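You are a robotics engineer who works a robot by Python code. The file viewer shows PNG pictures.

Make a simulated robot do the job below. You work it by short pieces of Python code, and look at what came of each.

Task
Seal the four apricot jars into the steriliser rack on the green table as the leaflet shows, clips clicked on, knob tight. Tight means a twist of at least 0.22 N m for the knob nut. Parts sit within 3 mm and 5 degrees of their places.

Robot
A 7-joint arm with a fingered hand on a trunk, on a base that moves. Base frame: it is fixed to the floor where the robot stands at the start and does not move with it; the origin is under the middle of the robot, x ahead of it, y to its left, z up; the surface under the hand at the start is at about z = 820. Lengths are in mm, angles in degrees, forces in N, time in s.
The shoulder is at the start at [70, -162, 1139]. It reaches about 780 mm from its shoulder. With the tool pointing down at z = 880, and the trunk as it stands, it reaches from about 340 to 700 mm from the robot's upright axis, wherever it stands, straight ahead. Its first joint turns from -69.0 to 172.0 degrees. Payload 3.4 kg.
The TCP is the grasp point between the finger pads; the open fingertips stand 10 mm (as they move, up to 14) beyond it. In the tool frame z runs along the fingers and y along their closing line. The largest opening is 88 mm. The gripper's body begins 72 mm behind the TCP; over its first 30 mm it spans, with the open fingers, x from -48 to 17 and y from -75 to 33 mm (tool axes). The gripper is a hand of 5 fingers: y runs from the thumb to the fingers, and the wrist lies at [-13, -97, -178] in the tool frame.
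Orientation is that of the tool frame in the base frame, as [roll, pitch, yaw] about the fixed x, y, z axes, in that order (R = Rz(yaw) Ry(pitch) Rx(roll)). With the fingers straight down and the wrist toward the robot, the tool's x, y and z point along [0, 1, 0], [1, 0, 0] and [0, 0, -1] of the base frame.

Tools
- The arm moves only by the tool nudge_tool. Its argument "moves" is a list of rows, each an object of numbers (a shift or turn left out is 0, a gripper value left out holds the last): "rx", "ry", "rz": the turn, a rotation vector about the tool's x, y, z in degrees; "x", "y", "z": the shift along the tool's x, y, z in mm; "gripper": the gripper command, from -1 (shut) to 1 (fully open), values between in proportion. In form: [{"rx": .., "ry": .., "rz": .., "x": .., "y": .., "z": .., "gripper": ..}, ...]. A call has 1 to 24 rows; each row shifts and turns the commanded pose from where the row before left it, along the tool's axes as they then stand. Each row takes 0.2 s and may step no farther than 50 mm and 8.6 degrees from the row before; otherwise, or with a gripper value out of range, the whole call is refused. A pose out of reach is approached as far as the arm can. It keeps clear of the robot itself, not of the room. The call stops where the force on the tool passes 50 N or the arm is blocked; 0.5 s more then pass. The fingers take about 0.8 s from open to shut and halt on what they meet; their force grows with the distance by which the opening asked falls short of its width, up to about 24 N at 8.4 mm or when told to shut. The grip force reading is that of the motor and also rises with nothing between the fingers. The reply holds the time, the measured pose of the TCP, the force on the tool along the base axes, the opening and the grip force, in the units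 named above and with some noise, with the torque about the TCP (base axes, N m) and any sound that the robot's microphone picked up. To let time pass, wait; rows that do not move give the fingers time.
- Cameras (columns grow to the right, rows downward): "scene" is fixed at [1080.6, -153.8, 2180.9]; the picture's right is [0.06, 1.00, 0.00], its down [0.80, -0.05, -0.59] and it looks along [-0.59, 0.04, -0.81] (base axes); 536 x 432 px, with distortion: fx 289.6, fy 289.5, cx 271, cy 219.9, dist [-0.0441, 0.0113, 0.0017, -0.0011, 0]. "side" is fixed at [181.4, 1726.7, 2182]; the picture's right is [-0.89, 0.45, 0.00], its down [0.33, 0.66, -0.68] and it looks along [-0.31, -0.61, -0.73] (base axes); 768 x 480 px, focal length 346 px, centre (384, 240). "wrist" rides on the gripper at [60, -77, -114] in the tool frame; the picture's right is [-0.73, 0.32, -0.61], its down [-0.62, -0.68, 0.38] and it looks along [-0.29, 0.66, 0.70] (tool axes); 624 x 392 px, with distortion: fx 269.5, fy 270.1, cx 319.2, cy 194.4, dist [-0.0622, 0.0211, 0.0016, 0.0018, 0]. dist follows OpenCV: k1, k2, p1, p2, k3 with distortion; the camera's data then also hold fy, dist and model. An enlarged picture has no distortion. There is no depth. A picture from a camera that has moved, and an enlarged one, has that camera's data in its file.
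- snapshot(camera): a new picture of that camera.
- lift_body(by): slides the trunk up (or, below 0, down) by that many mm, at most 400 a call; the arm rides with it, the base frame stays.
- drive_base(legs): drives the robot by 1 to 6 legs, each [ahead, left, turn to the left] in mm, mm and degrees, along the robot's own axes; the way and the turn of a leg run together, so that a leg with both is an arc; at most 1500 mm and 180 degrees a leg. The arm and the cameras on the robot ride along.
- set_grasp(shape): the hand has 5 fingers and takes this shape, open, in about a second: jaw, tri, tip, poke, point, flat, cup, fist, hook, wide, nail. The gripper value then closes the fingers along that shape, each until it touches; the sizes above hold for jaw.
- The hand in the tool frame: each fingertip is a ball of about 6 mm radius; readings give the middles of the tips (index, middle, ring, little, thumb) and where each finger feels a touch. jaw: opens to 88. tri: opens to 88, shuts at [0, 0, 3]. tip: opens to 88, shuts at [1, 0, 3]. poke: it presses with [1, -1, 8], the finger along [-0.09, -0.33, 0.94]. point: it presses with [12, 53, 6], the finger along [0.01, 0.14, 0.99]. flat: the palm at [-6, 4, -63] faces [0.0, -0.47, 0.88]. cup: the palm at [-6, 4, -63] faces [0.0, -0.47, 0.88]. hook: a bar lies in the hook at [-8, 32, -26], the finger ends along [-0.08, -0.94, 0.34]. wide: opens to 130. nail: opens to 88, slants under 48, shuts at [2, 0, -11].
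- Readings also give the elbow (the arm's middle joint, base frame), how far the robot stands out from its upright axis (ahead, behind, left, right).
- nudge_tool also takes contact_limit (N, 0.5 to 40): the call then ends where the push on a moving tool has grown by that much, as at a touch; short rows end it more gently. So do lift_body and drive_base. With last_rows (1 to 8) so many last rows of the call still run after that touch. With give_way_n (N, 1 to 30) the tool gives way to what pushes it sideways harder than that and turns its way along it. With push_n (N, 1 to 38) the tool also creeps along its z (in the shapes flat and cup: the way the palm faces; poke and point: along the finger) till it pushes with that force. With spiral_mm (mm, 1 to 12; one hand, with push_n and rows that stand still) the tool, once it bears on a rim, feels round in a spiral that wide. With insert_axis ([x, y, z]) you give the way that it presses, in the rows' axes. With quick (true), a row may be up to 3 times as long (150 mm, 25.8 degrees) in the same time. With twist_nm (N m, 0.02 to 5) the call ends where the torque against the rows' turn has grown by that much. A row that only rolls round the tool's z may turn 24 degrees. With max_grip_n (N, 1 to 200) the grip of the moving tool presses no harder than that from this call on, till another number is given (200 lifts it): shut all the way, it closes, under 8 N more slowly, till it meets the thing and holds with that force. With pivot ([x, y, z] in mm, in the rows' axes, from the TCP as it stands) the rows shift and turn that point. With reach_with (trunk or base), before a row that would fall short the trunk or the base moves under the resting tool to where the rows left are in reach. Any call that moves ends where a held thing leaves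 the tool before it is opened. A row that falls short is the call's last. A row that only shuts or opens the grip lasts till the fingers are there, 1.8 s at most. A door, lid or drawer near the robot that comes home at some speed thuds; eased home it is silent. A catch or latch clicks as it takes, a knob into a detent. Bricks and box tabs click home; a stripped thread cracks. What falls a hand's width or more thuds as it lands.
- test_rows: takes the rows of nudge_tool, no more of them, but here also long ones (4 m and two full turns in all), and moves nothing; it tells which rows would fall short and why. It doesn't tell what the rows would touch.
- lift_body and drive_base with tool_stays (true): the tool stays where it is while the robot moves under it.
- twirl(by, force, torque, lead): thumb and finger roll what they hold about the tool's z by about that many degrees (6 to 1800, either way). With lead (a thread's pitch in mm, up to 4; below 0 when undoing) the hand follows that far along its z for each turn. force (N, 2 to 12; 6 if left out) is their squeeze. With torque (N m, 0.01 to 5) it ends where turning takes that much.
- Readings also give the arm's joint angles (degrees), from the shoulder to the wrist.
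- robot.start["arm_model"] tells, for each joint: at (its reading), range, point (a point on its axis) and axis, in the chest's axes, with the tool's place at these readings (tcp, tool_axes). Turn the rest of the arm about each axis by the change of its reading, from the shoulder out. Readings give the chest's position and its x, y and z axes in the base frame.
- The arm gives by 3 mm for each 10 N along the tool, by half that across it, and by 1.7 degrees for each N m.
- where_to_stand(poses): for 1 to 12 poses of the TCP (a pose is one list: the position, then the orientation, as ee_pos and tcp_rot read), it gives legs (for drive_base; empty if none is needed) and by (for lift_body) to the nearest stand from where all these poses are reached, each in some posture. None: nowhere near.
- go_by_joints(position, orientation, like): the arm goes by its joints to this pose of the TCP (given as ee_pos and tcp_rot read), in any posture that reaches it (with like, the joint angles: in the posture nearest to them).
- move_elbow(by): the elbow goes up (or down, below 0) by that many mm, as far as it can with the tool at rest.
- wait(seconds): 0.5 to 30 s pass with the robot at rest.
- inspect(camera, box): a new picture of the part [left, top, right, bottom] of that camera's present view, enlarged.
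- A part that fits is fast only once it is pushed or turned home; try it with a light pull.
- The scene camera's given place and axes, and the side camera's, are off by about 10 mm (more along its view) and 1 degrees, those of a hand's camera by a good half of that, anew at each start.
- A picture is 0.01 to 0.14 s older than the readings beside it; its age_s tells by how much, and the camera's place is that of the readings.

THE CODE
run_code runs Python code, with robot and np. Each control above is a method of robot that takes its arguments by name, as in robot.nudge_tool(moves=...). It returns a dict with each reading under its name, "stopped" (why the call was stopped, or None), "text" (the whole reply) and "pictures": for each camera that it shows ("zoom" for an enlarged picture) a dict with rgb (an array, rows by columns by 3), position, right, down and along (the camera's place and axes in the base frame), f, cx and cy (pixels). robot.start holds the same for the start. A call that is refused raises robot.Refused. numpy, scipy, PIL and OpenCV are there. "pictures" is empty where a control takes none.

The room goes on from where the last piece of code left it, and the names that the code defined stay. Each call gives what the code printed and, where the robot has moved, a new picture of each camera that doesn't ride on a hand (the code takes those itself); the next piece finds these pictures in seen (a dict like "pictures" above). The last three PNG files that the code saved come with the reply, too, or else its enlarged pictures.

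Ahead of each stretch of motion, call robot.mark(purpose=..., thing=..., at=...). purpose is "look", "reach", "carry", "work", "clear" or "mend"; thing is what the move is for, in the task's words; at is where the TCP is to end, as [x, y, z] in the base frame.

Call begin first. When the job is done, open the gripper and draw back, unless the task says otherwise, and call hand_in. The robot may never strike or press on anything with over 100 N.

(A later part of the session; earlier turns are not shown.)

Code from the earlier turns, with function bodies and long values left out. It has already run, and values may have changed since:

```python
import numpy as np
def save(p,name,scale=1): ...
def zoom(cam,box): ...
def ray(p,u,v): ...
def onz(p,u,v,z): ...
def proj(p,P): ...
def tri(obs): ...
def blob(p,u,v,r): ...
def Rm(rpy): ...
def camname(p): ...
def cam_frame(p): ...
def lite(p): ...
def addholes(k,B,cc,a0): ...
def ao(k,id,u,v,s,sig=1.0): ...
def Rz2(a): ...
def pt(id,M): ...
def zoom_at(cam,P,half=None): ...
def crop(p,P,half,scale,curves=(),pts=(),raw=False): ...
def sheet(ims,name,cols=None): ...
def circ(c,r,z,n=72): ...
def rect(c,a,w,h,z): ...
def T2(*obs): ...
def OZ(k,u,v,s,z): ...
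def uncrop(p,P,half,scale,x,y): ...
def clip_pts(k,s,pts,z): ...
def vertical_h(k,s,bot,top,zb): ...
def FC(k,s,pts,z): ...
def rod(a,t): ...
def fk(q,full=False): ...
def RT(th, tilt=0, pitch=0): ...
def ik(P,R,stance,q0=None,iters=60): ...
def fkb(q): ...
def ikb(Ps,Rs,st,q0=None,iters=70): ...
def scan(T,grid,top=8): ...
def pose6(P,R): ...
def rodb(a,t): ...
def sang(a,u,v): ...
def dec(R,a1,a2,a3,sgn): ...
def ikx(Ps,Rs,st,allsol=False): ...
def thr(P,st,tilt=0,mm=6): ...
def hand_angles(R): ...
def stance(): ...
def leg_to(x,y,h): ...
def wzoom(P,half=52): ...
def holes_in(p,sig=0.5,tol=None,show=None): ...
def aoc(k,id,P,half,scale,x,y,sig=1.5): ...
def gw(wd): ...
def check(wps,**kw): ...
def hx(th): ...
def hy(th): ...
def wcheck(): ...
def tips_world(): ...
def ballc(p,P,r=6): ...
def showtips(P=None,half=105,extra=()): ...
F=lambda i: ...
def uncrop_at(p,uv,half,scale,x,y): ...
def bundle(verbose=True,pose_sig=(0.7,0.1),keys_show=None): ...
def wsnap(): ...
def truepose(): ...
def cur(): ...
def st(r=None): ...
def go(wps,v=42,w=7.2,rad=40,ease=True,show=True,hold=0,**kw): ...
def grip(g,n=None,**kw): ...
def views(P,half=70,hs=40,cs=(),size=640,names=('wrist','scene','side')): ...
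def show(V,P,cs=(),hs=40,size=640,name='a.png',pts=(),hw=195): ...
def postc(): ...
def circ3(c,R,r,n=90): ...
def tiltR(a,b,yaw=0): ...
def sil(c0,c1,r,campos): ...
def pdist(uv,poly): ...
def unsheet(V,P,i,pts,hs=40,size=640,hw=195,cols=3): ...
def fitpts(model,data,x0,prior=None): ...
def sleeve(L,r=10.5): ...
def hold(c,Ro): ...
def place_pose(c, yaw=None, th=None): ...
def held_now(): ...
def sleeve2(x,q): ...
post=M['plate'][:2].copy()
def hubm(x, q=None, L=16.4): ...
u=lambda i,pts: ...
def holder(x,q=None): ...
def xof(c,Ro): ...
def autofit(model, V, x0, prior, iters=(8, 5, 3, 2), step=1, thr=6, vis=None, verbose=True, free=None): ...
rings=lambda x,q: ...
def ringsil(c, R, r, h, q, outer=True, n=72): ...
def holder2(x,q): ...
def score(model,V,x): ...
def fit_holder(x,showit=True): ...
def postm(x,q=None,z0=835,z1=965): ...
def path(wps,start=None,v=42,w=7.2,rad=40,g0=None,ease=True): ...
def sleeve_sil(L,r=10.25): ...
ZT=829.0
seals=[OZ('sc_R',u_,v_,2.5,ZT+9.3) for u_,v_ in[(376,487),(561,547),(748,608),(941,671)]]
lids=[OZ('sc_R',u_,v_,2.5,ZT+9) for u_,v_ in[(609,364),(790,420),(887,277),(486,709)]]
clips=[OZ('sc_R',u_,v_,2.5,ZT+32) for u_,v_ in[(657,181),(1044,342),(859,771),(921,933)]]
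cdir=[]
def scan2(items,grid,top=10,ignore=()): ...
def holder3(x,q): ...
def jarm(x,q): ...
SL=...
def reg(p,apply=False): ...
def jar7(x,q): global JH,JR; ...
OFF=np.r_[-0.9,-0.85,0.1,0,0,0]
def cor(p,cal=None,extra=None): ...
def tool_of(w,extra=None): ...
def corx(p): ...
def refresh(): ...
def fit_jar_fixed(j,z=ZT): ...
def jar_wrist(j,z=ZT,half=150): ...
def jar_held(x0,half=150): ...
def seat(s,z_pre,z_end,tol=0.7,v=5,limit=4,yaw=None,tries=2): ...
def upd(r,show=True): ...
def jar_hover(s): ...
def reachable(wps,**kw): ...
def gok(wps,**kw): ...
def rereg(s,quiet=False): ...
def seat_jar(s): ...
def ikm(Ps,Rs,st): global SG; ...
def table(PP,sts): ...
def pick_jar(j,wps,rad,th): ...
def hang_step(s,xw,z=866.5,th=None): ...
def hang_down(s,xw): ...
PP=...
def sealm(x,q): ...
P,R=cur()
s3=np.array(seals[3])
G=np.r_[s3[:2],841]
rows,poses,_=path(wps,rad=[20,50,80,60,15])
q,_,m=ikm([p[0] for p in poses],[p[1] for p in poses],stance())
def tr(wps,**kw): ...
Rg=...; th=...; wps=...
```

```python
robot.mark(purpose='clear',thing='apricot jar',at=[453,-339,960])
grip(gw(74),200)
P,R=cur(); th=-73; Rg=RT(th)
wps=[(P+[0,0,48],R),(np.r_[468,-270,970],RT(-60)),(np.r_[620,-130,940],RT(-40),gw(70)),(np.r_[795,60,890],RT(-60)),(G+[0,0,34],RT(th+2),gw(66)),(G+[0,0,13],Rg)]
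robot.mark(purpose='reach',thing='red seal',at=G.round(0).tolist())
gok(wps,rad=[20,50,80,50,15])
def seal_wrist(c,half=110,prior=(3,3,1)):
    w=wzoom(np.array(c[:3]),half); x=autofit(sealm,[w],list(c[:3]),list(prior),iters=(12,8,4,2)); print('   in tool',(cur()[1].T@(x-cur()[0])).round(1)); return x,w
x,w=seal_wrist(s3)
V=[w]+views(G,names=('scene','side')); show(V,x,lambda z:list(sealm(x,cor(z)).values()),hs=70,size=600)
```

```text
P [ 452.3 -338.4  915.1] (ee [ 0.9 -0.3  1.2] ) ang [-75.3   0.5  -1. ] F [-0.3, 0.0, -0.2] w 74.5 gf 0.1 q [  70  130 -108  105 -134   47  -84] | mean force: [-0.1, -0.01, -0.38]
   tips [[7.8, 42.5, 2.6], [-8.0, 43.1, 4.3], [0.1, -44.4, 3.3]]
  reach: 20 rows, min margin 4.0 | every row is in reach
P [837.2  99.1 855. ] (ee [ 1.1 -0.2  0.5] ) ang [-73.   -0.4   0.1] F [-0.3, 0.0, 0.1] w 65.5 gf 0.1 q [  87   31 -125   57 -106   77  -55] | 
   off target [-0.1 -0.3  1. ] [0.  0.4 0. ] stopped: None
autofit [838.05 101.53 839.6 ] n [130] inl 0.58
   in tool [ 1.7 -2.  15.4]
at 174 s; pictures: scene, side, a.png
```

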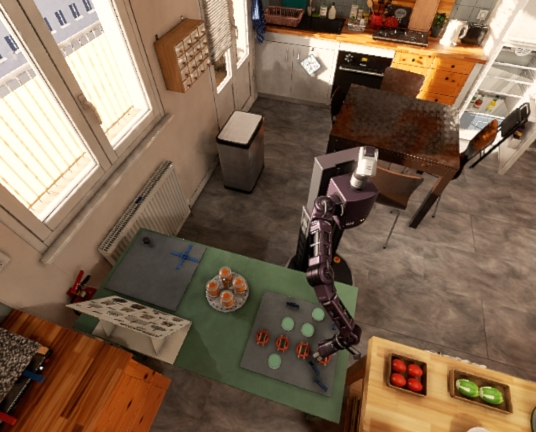

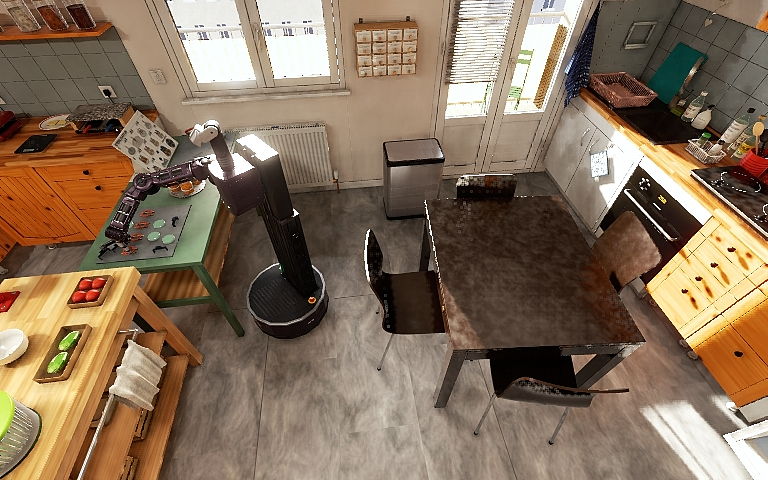

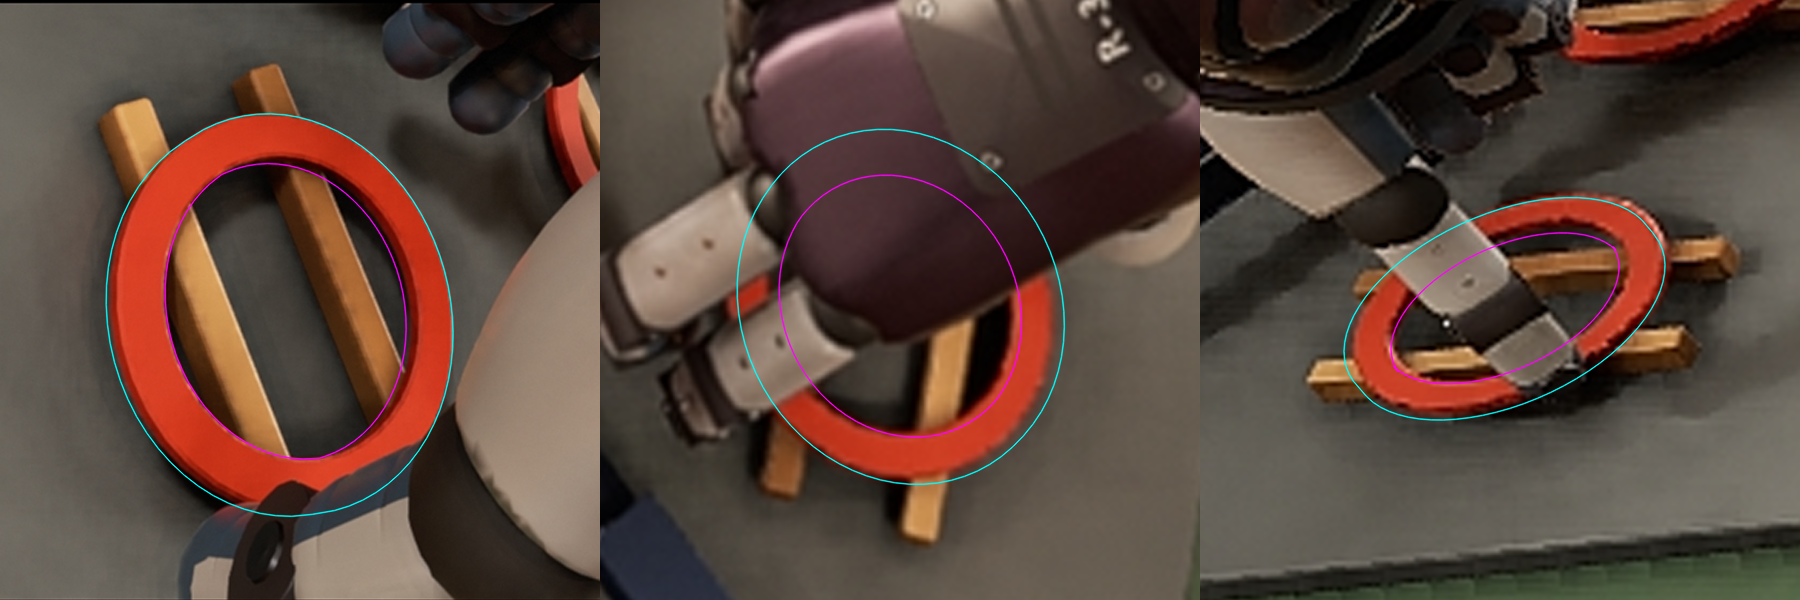

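```python
def redp(p):
    a=p['rgb'].astype(np.float32); r=(a[...,0]-a[...,1])/(a[...,0]+a[...,1]+25); q=dict(p); q['rgb']=np.repeat((np.clip((r-.28)/.25,0,1)*200)[...,None],3,2).astype(np.uint8); return q
def sealf(x,q):
    c=np.array(x[:3]); R=np.eye(3)
    return {'o':ringsil(c,R,x[3],x[5],q,True),'i':ringsil(c,R,x[4],x[5],q,False)}
wr=redp(w)
for zp in (0.05,3):
    xf=autofit(sealf,[wr],[*s3[:2],838.3,28,21.15,3],[4,4,zp,2,2,1],iters=(12,8,4,2),thr=20)
xs=autofit(sealf,[redp(V[2]),redp(V[1])],[*s3[:2],838.3,28,21.15,3],[4,4,1,2,2,1],iters=(12,8,4,2),thr=20)
xf=autofit(sealf,[wr],[*s3[:2],838.3,28,21.15,3],[4,4,.05,2,2,1],iters=(12,8,4,2),thr=20)
ims=[crop(w,xf[:3],130,3.4,list(sealf(xf,cor(w)).values())),crop(wr,xf[:3],130,3.4,list(sealf(xf,cor(w)).values()))]; sheet(ims,'a.png')
```

```text
autofit [837.82 101.01 838.3   28.22  21.4    1.51] n [131] inl 0.89
autofit [837.78 100.92 838.17  28.25  21.42   1.51] n [131] inl 0.91
autofit [836.96  99.54 837.52  28.08  20.58   1.19] n [114, 64] inl 0.6
autofit [837.82 101.01 838.3   28.22  21.4    1.51] n [131] inl 0.89
at 174 s; pictures: a.png
```

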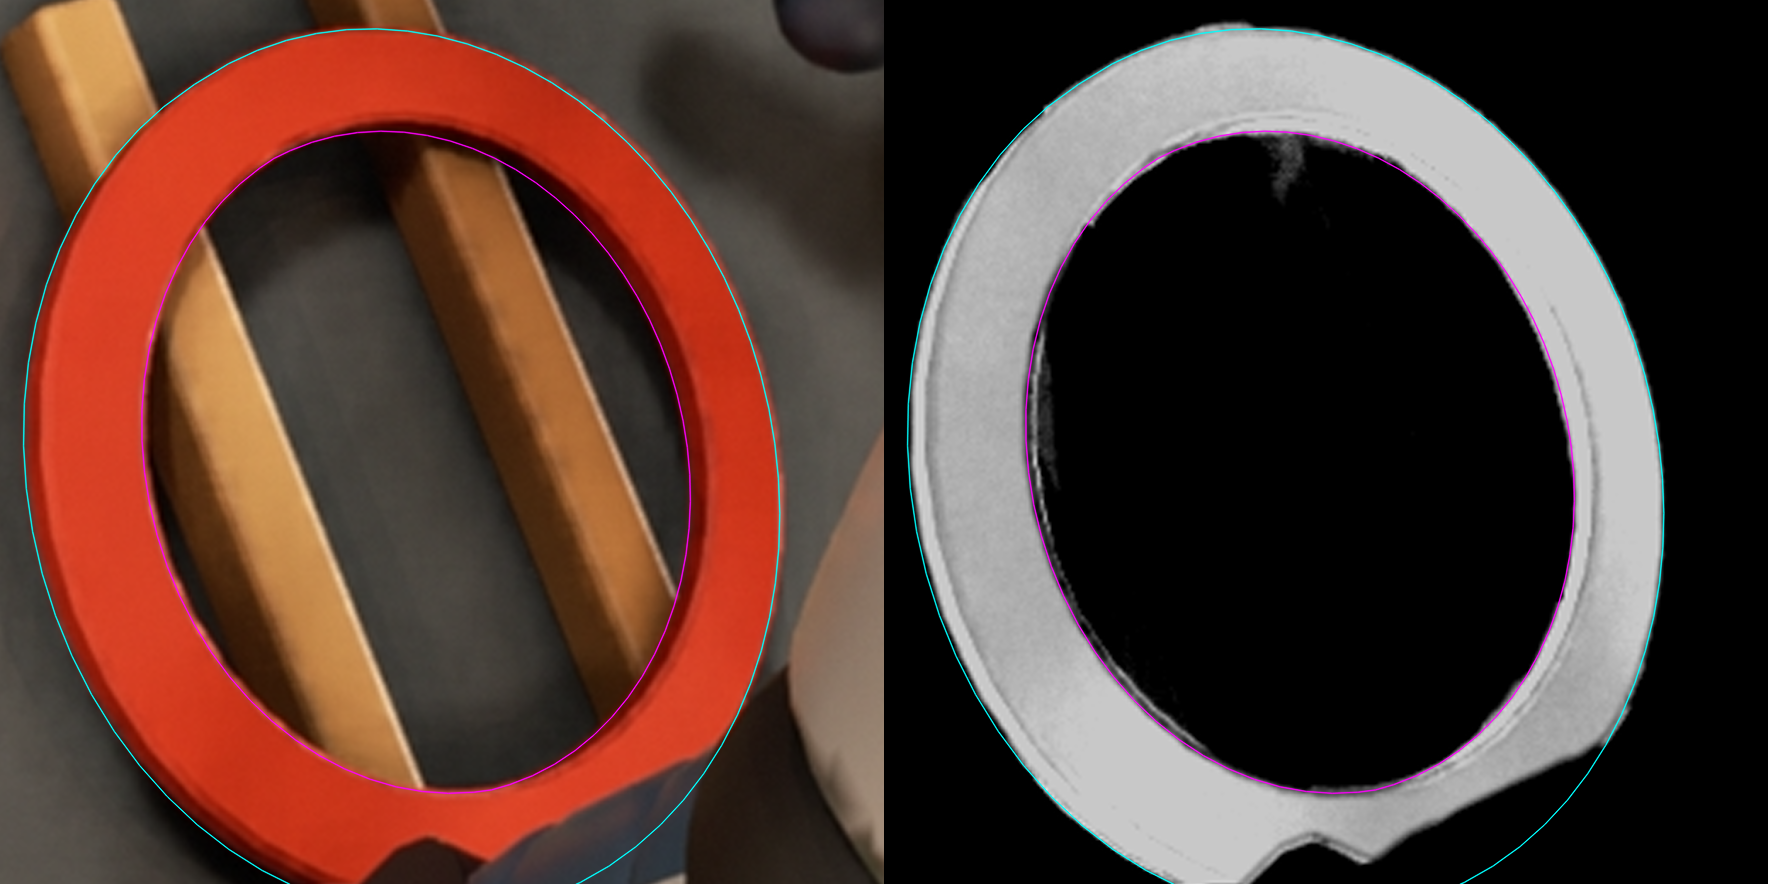

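```python
def sealm(x,q):
    R=tiltR(x[3],x[4]) if len(x)>3 else np.eye(3); c=np.array(x[:3])
    return {'o':ringsil(c,R,28.2,1.5,q,True),'i':ringsil(c,R,21.4,1.5,q,False)}
def seal_wrist(c,half=110,prior=(3,3,1.5)):
    w=wzoom(np.array(c[:3]),half); x=autofit(sealm,[redp(w)],list(c[:len(prior)]),list(prior),iters=(14,8,4,2),thr=20); print('   in tool',(cur()[1].T@(x[:3]-cur()[0])).round(1)); return x,w
G=np.r_[xf[:2],840.0]
go([(G+[0,0,7],Rg),(G,Rg)],v=5,rad=3,contact_limit=2.5,hold=1)
x,w=seal_wrist(xf[:3]); print(tips_world().round(1)[[0,1,4]])
V=[w]+views(G,names=('scene','side')); show(V,x,lambda z:list(sealm(x,cor(z)).values()),hs=60,size=640)
```

```text
P [838.9  99.6 840.4] (ee [ 0.8 -0.4  0.1] ) ang [-72.9   0.   -0.1] F [-0.2, 0.2, 0.2] w 65.5 gf 0.0 q [  85   30 -124   55 -106   76  -55] | 
   off target [ 1.1 -1.5  0.4] [-0.1 -0.   0.1] stopped: None
autofit [837.97  99.9  838.16] n [102] inl 0.9
   in tool [-0.8 -0.6  2.2]
[[856.7  64.  837.2]
 [842.5  60.1 836.2]
 [827.2 137.2 838.5]]
at 175 s; pictures: scene, side, a.png
```

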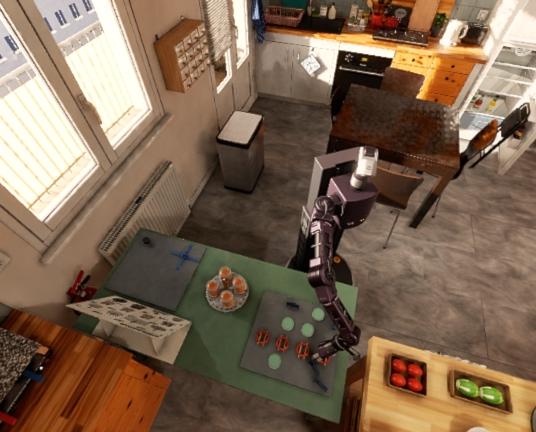

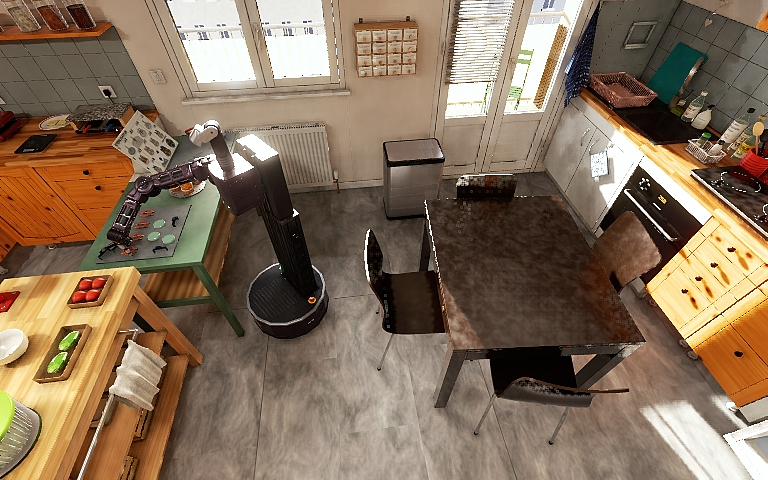

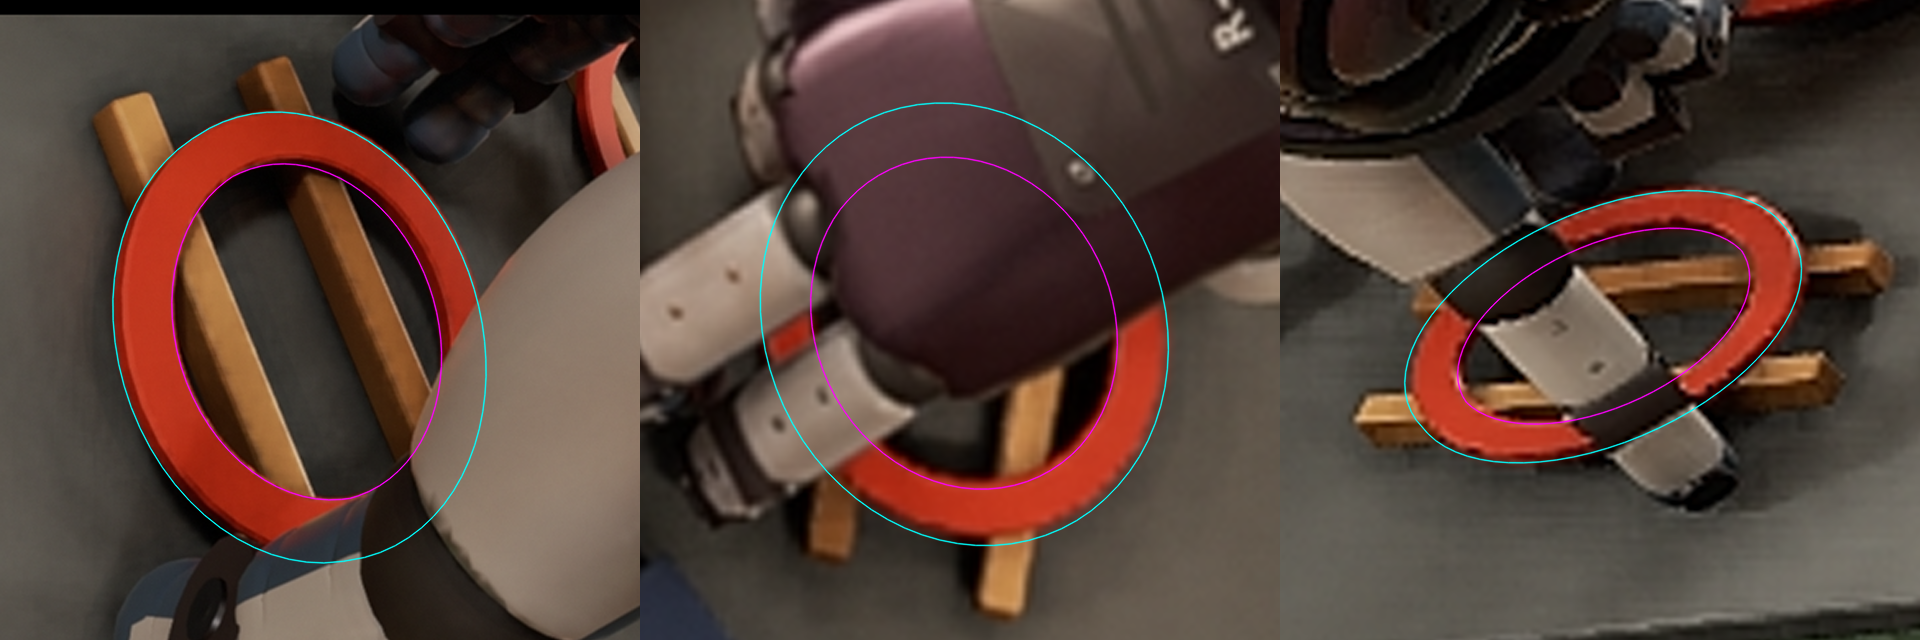

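```python
grip(-1,5)
x,w=seal_wrist([*x,0,0],prior=(3,3,1.5,3,3))
V=[w]+views(G,names=('scene','side')); show(V,x[:3],lambda z:list(sealm(x,cor(z)).values()),hs=60,size=640)
```

```text
P [838.8  99.2 840.5] (ee [ 0.8 -0.4  0.1] ) ang [-72.9   0.   -0.1] F [-0.5, 0.1, 0.4] w 50.4 gf 4.7 q [  85   30 -124   55 -106   76  -55] | mean force: [-0.01, 0.2, 0.01] | touch: [[7.3, 25.7, 3.3], [-6.1, 26.8, 3.2], -, -, [1.4, -28.0, 2.5]]
   tips [[8.6, 30.1, 3.0], [-8.6, 30.8, 3.3], [-0.1, -32.6, 3.3]]
autofit [838.21  99.79 838.21  -0.49   0.04] n [97] inl 0.87
   in tool [-0.4 -0.7  2.3]
at 176 s; pictures: scene, side, a.png
```

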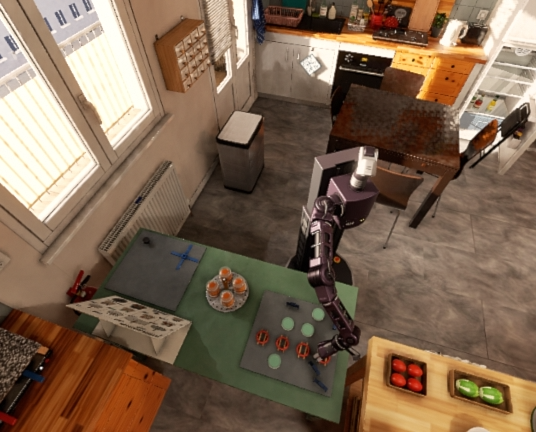

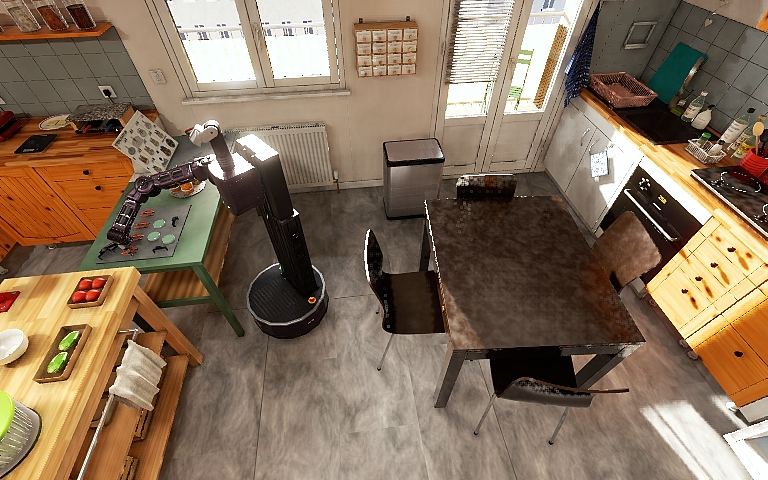

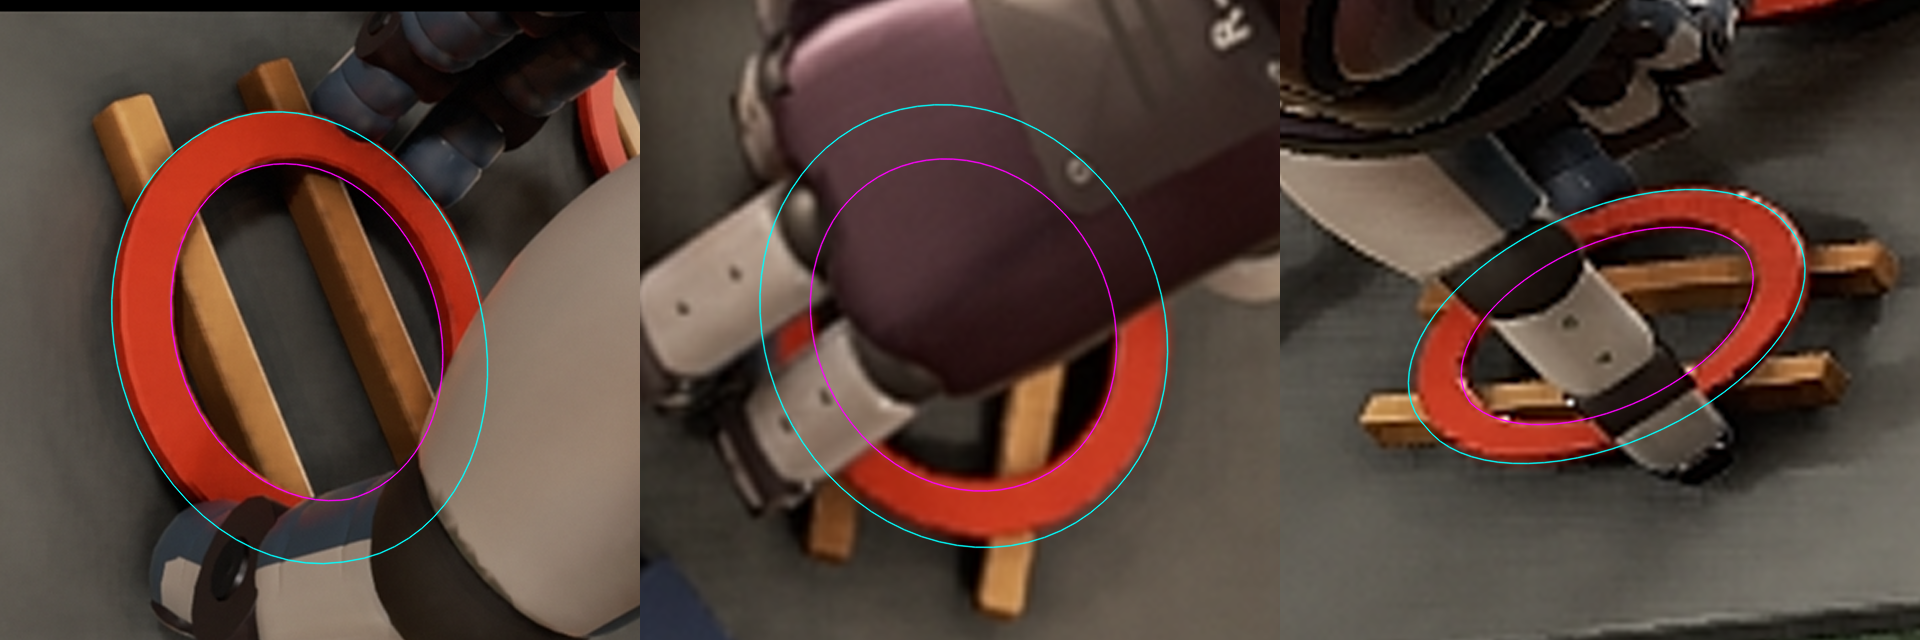

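```python
hold(x[:3],np.eye(3)); P,R=cur(); s=SL['near']
wps=[(P+[0,0,26],RT(-71)),(np.r_[795,60,895],RT(-58)),(np.r_[620,-130,945],RT(-40)),(np.r_[466,-266,962],RT(-60)),place_pose([*s,957],th=-75),place_pose([*s,940],th=-75)]
robot.mark(purpose='carry',thing='red seal',at=[453,-341,931])
gok(wps,rad=[15,50,80,50,12])
def seal_over(s,half=150):
    w=wzoom(np.r_[s,905],half); c,Ro=held_now()
    x=autofit(sealm,[redp(w)],xof(c,Ro)[:5],[2,2,1,3,3],iters=(10,6,3,2),thr=20); hold(x[:3],tiltR(*x[3:5]))
    return x,w
x,w=seal_over(s)
xj=autofit(jarm,[w],[*s,ZT],[3,3,.7],iters=(12,8,4,2)); print('seal-jar',(x[:3]-xj).round(2))
V=[w]+views(np.r_[s,920],names=('scene','side')); show(V,np.r_[s,915],lambda z:list(sealm(x,cor(z)).values())+list(jarm(xj,cor(z)).values())+[circ(xj,20,xj[2]+101)],hs=60,size=640,hw=170)
```

```text
in hand [-0.4  -0.74  2.28] [ 0.     0.001 -1.   ]
  reach: 20 rows, min margin 3.0 | every row is in reach
P [ 451.7 -340.4  937.9] (ee [ 1.   0.1 -0.4] ) ang [-75.3   0.2   0.2] F [0.4, 0.1, 0.2] w 50.0 gf 5.2 q [  92  136 -105  105 -132   63 -105] | touch: [[7.2, 25.8, 3.6], [-5.9, 25.6, 4.1], -, -, [1.3, -28.4, 2.4]]
   off target [-2.   1.3 -4.4] [ 0.3 -0.1 -0.2] stopped: None
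autofit [ 451.44 -339.83  935.49   -0.66   -0.28] n [93] inl 0.66
in hand [-0.14 -0.65  2.4 ] [ 0.002 -0.016 -1.   ]
autofit [ 456.98 -340.1   829.36] n [218] inl 0.73
seal-jar [ -5.54   0.26 106.13]
at 181 s; pictures: scene, side, a.png
```

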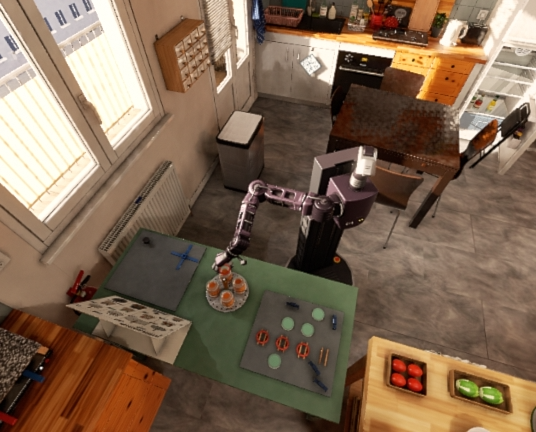

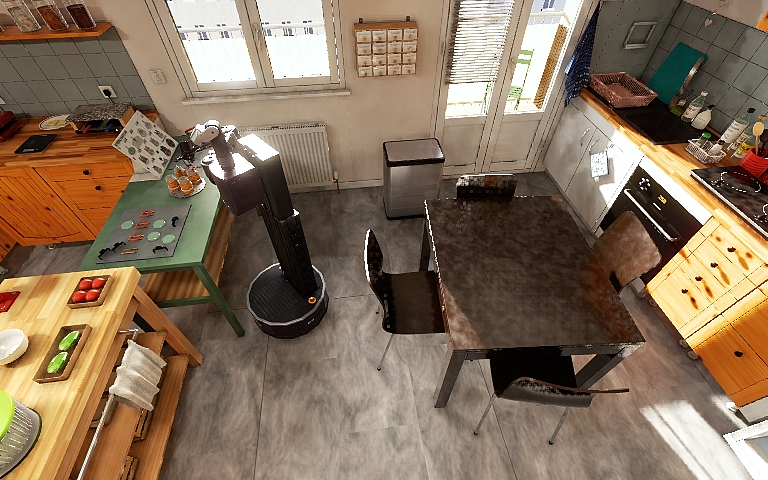

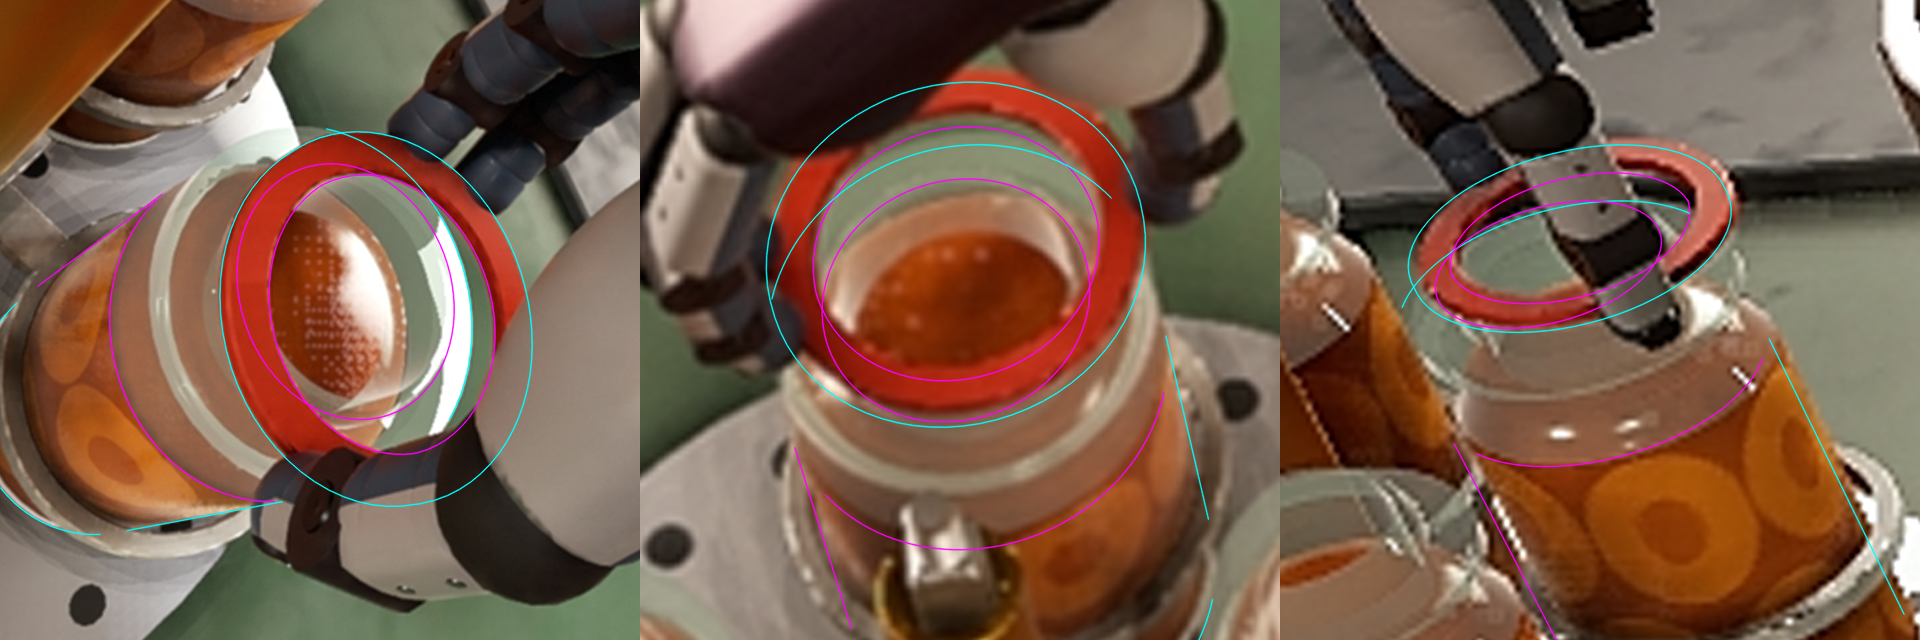

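```python
o=OFF.copy(); z=wzoom(np.r_[(post+s)/2,829],220); e=reg(z); print('prior',o.round(2))
xs=autofit(sealm,[redp(V[1]),redp(V[2])],x[:3],[4,4,4],iters=(14,8,4,2),thr=20)
xjf=autofit(jarm,V[1:],[*s,ZT],[3,3,.3],iters=(12,8,4,2)); print('fixed cams: seal-jar',(xs-xjf).round(2))
xj2=autofit(jarm,[w],xj,[3,3,3],iters=(8,4,2)); print('wrist free z: seal-jar',(x[:3]-xj2).round(2))
if e is not None:
    OFF[:]=e; refresh(); x,w=seal_over(s); xj=autofit(jarm,[w],[*s,ZT],[3,3,.7],iters=(12,8,4,2)); print('registered: seal-jar',(x[:3]-xj).round(2))
show([w]+V[1:],np.r_[s,915],lambda z:list(sealm(x,cor(z)).values())+list(jarm(xj,cor(z)).values())+[circ(xj,20,xj[2]+101)],hs=60,size=640,hw=170)
```

```text
holes 8 median offset px [-3.9 -2.3] f 364.1
  reg [-1.95 -0.41 -0.57 -0.01  0.03  0.06] rms 0.97
prior [ 0.22 -0.11 -0.59  0.    0.    0.  ]
autofit [ 449.17 -340.08  935.79] n [124, 89] inl 0.54
autofit [ 454.8  -340.5   828.98] n [214, 221] inl 0.6
fixed cams: seal-jar [ -5.63   0.43 106.81]
autofit [ 456.99 -340.08  829.4 ] n [215] inl 0.75
wrist free z: seal-jar [ -5.56   0.25 106.1 ]
autofit [ 449.26 -340.28  935.38   -0.63   -0.13] n [91] inl 0.65
in hand [-0.2  -0.57  2.57] [ 0.004 -0.015 -1.   ]
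autofit [ 454.83 -340.45  829.36] n [218] inl 0.72
registered: seal-jar [ -5.57   0.17 106.01]
at 181 s; pictures: a.png
```

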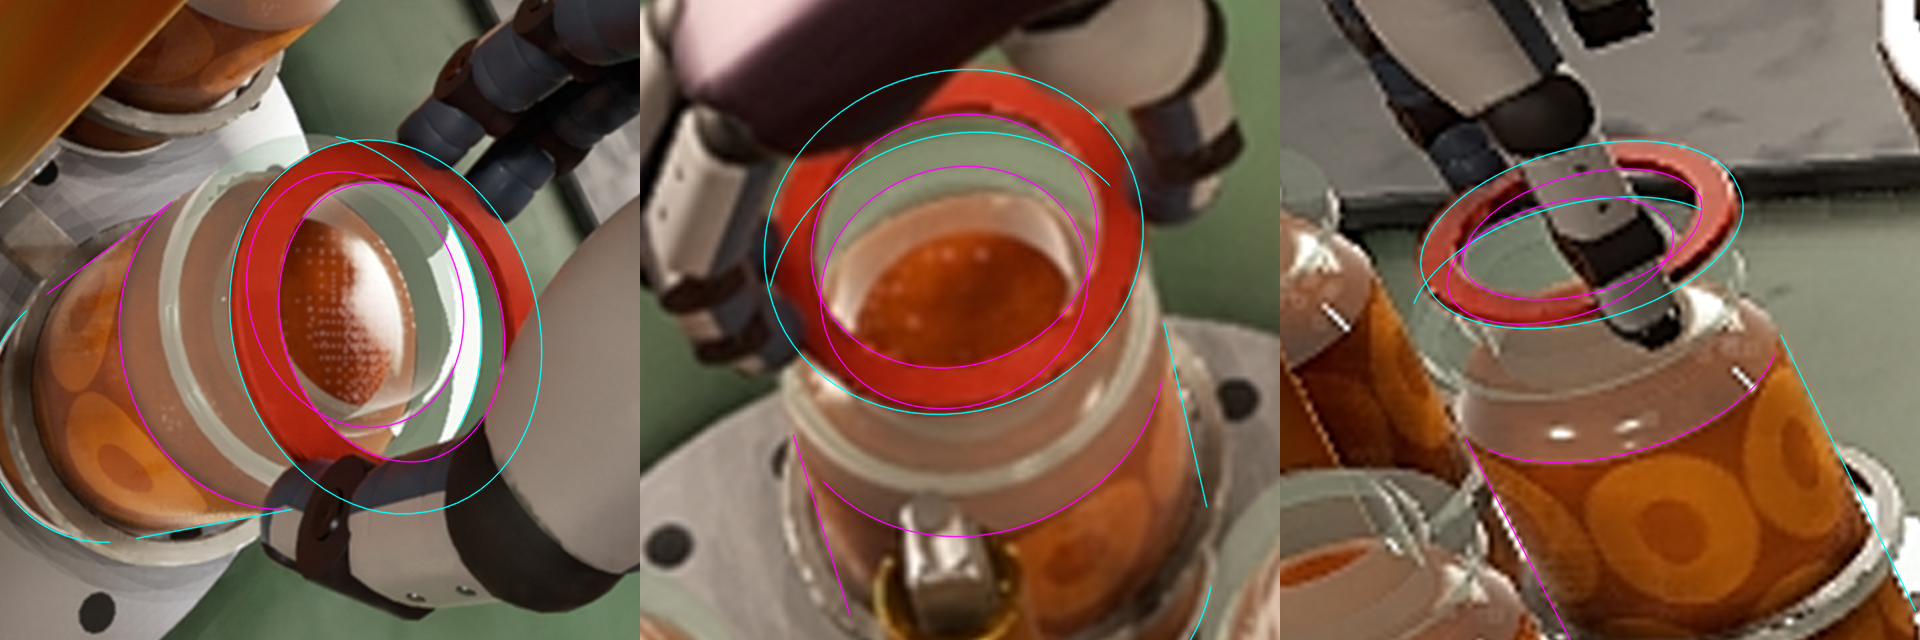

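```python
JP={'right':np.array([522.03,-396.03]),'far':np.array([576.68,-326.42]),'left':np.array([508.32,-273.55]),'near':np.array([454.8,-340.5])}
def rel_seal(k,fixed=True):
    s=JP[k]; x,w=seal_over(s); xj=autofit(jarm,[w],[*s,ZT],[3,3,.7],iters=(12,8,4,2)); d=x[:3]-xj; print('wrist: seal-jar',d.round(2))
    V=[w]+views(np.r_[s,920],names=('scene','side'))
    if fixed:
        xs=autofit(sealm,[redp(V[1]),redp(V[2])],np.r_[s,ZT]+d,[3,3,3],iters=(8,4,2),thr=20,verbose=False); print('fixed: seal-jar',(xs-np.r_[s,ZT]).round(2))
    xs=np.r_[np.r_[s,ZT]+d,x[3:]]
    show(V,np.r_[s,915],lambda z:list(sealm(x if camname(z)=='wrist' else xs,cor(z)).values())+list(jarm(xj if camname(z)=='wrist' else np.r_[s,ZT],cor(z)).values()),hs=60,size=640,hw=170)
    return d
P,R=cur(); go([(P+[5.6,-.25,-2.0],R)],v=4,hold=1)
d=rel_seal('near')
```

```text
P [ 456.9 -339.7  935.7] (ee [ 1.3 -0.2 -0.3] ) ang [-75.2   0.1   0.1] F [-0.4, 0.0, -0.3] w 49.1 gf 5.3 q [  92  135 -105  105 -132   64 -104] | touch: [[7.2, 26.0, 3.0], [-6.6, 26.4, 3.2], -, -, [-1.0, -28.2, 1.5]]
   off target [ 1.7  1.3 -0.2] [-0.1  0.1 -0. ] stopped: None
autofit [ 456.15 -339.64  933.1    -1.18    0.7 ] n [88] inl 0.68
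in hand [-0.68 -0.28  2.6 ] [ 0.019 -0.019 -1.   ]
autofit [ 455.43 -340.35  827.88] n [201] inl 0.7
wrist: seal-jar [  0.71   0.7  105.22]
fixed: seal-jar [  0.89   1.6  105.31]
at 182 s; pictures: scene, side, a.png
```

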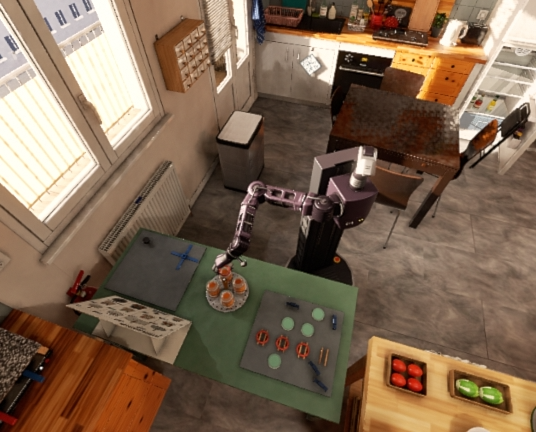

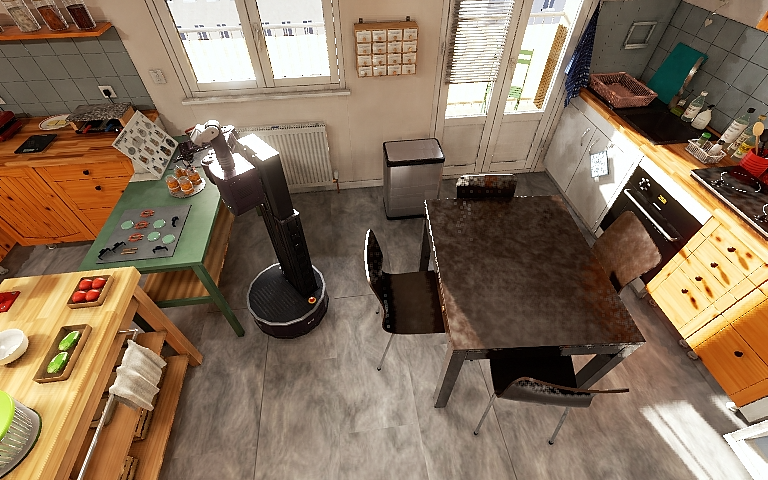

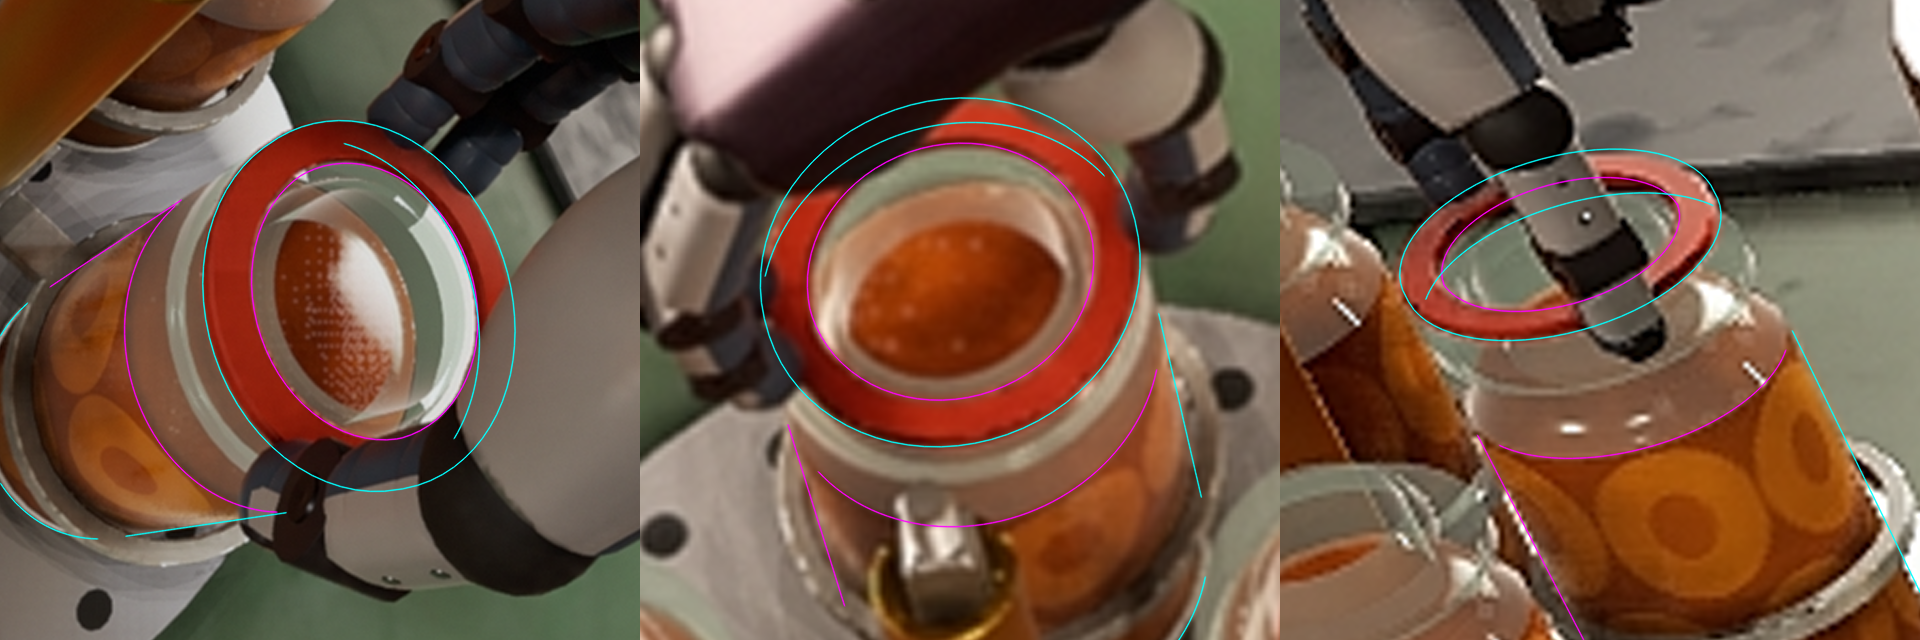

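```python
P,R=cur(); go([(P+[-.6,-.9,-1.5],R),(P+[-.6,-.9,-9.5],R)],v=2.5,rad=.5,contact_limit=2)
d=rel_seal('near')
```

```text
P [ 458.2 -341.5  929.9] (ee [ 1.3 -0.   0.8] ) ang [-75.2   0.2   0. ] F [-0.4, -0.5, 1.0] w 49.1 gf 4.9 q [  92  135 -106  104 -132   62 -104] | touch: [[7.9, 25.8, 3.9], [-5.4, 27.3, 3.9], -, -, [1.2, -27.3, 2.8]] | stopped in row 6: the force on the tool changed by as much as was asked; the commanded pose now lies on the row's line, as far along as the tool got
   off target [ 1.9 -0.9  3.7] [-0.1 -0.1  0. ] stopped: stopped in row 6: the force on the tool changed by as much as was asked; the commanded pose now lies on the row's line, as far along as the tool got
autofit [ 457.62 -341.62  926.28   -1.27    0.91] n [75] inl 0.66
in hand [-0.58 -0.03  3.59] [ 0.024 -0.018 -1.   ]
autofit [ 456.89 -341.85  825.01] n [182] inl 0.6
wrist: seal-jar [  0.74   0.23 101.27]
fixed: seal-jar [ 1.34  0.19 98.44]
at 184 s; pictures: scene, side, a.png
```

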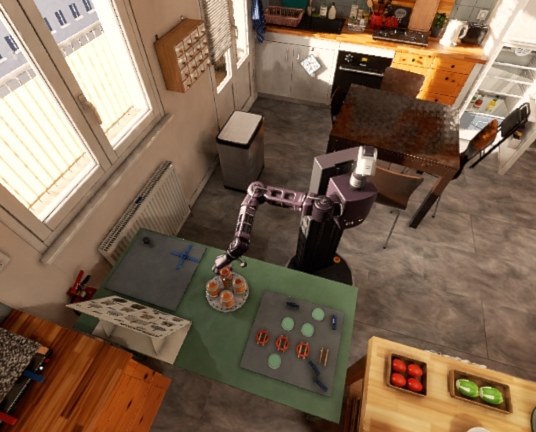

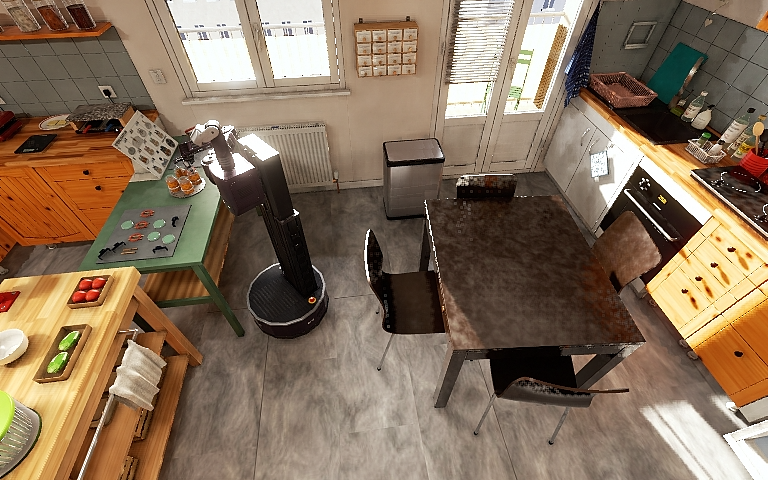

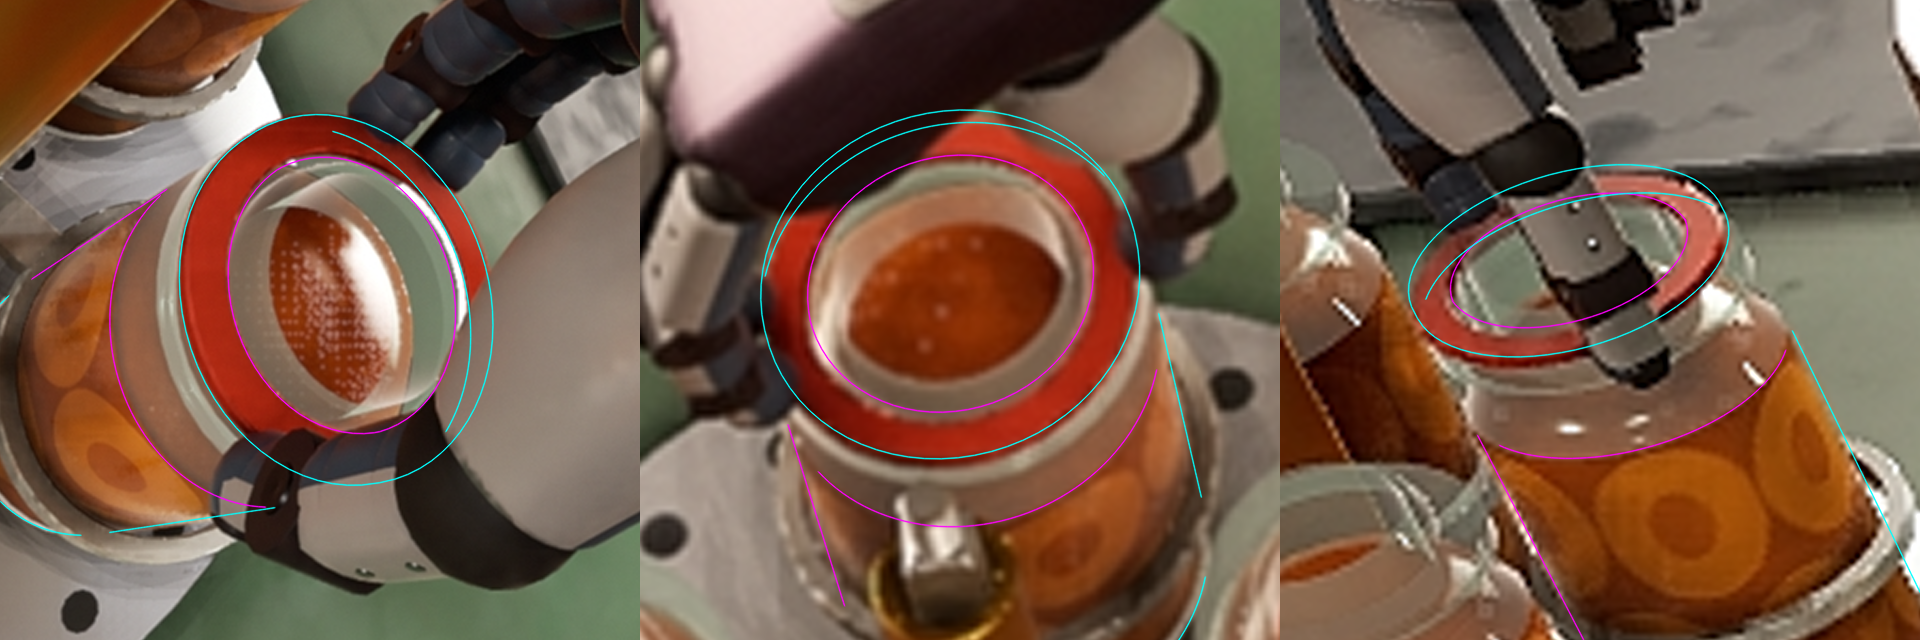

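```python
robot.mark(purpose='clear',thing='red seal',at=[456,-341,960])
grip(gw(66),200)
def seal_check(k):
    s=JP[k]; V=views(np.r_[s,920],110); xs=autofit(sealm,[redp(V[1]),redp(V[2])],[*s,926,0,0],[3,3,3,4,4],iters=(8,4,2),thr=20); print('  vs jar',(xs[:3]-np.r_[s,ZT]).round(2))
    xw=autofit(sealm,[redp(V[0])],xs,[4,4,3,4,4],iters=(16,8,4,2),thr=20)
    show(V,np.r_[s,922],lambda z:[],hs=55,size=640,hw=150); return xs
seal_check('near')
```

```text
P [ 458.5 -341.6  929.7] (ee [ 1.3 -0.   0.8] ) ang [-75.2   0.2   0. ] F [0.9, -0.6, 0.0] w 66.6 gf 0.1 q [  92  135 -106  104 -132   62 -104] | mean force: [-0.31, -0.07, 0.09]
   tips [[7.2, 39.1, 5.0], [-7.0, 38.7, 3.2], [0.0, -40.7, 3.5]]
autofit [ 454.94 -339.99  926.47   -1.56    2.87] n [122, 72] inl 0.57
  vs jar [ 0.14  0.51 97.47]
autofit [ 457.43 -340.83  925.32   -0.09   -0.49] n [85] inl 0.73
at 185 s; pictures: scene, side, a.png
```

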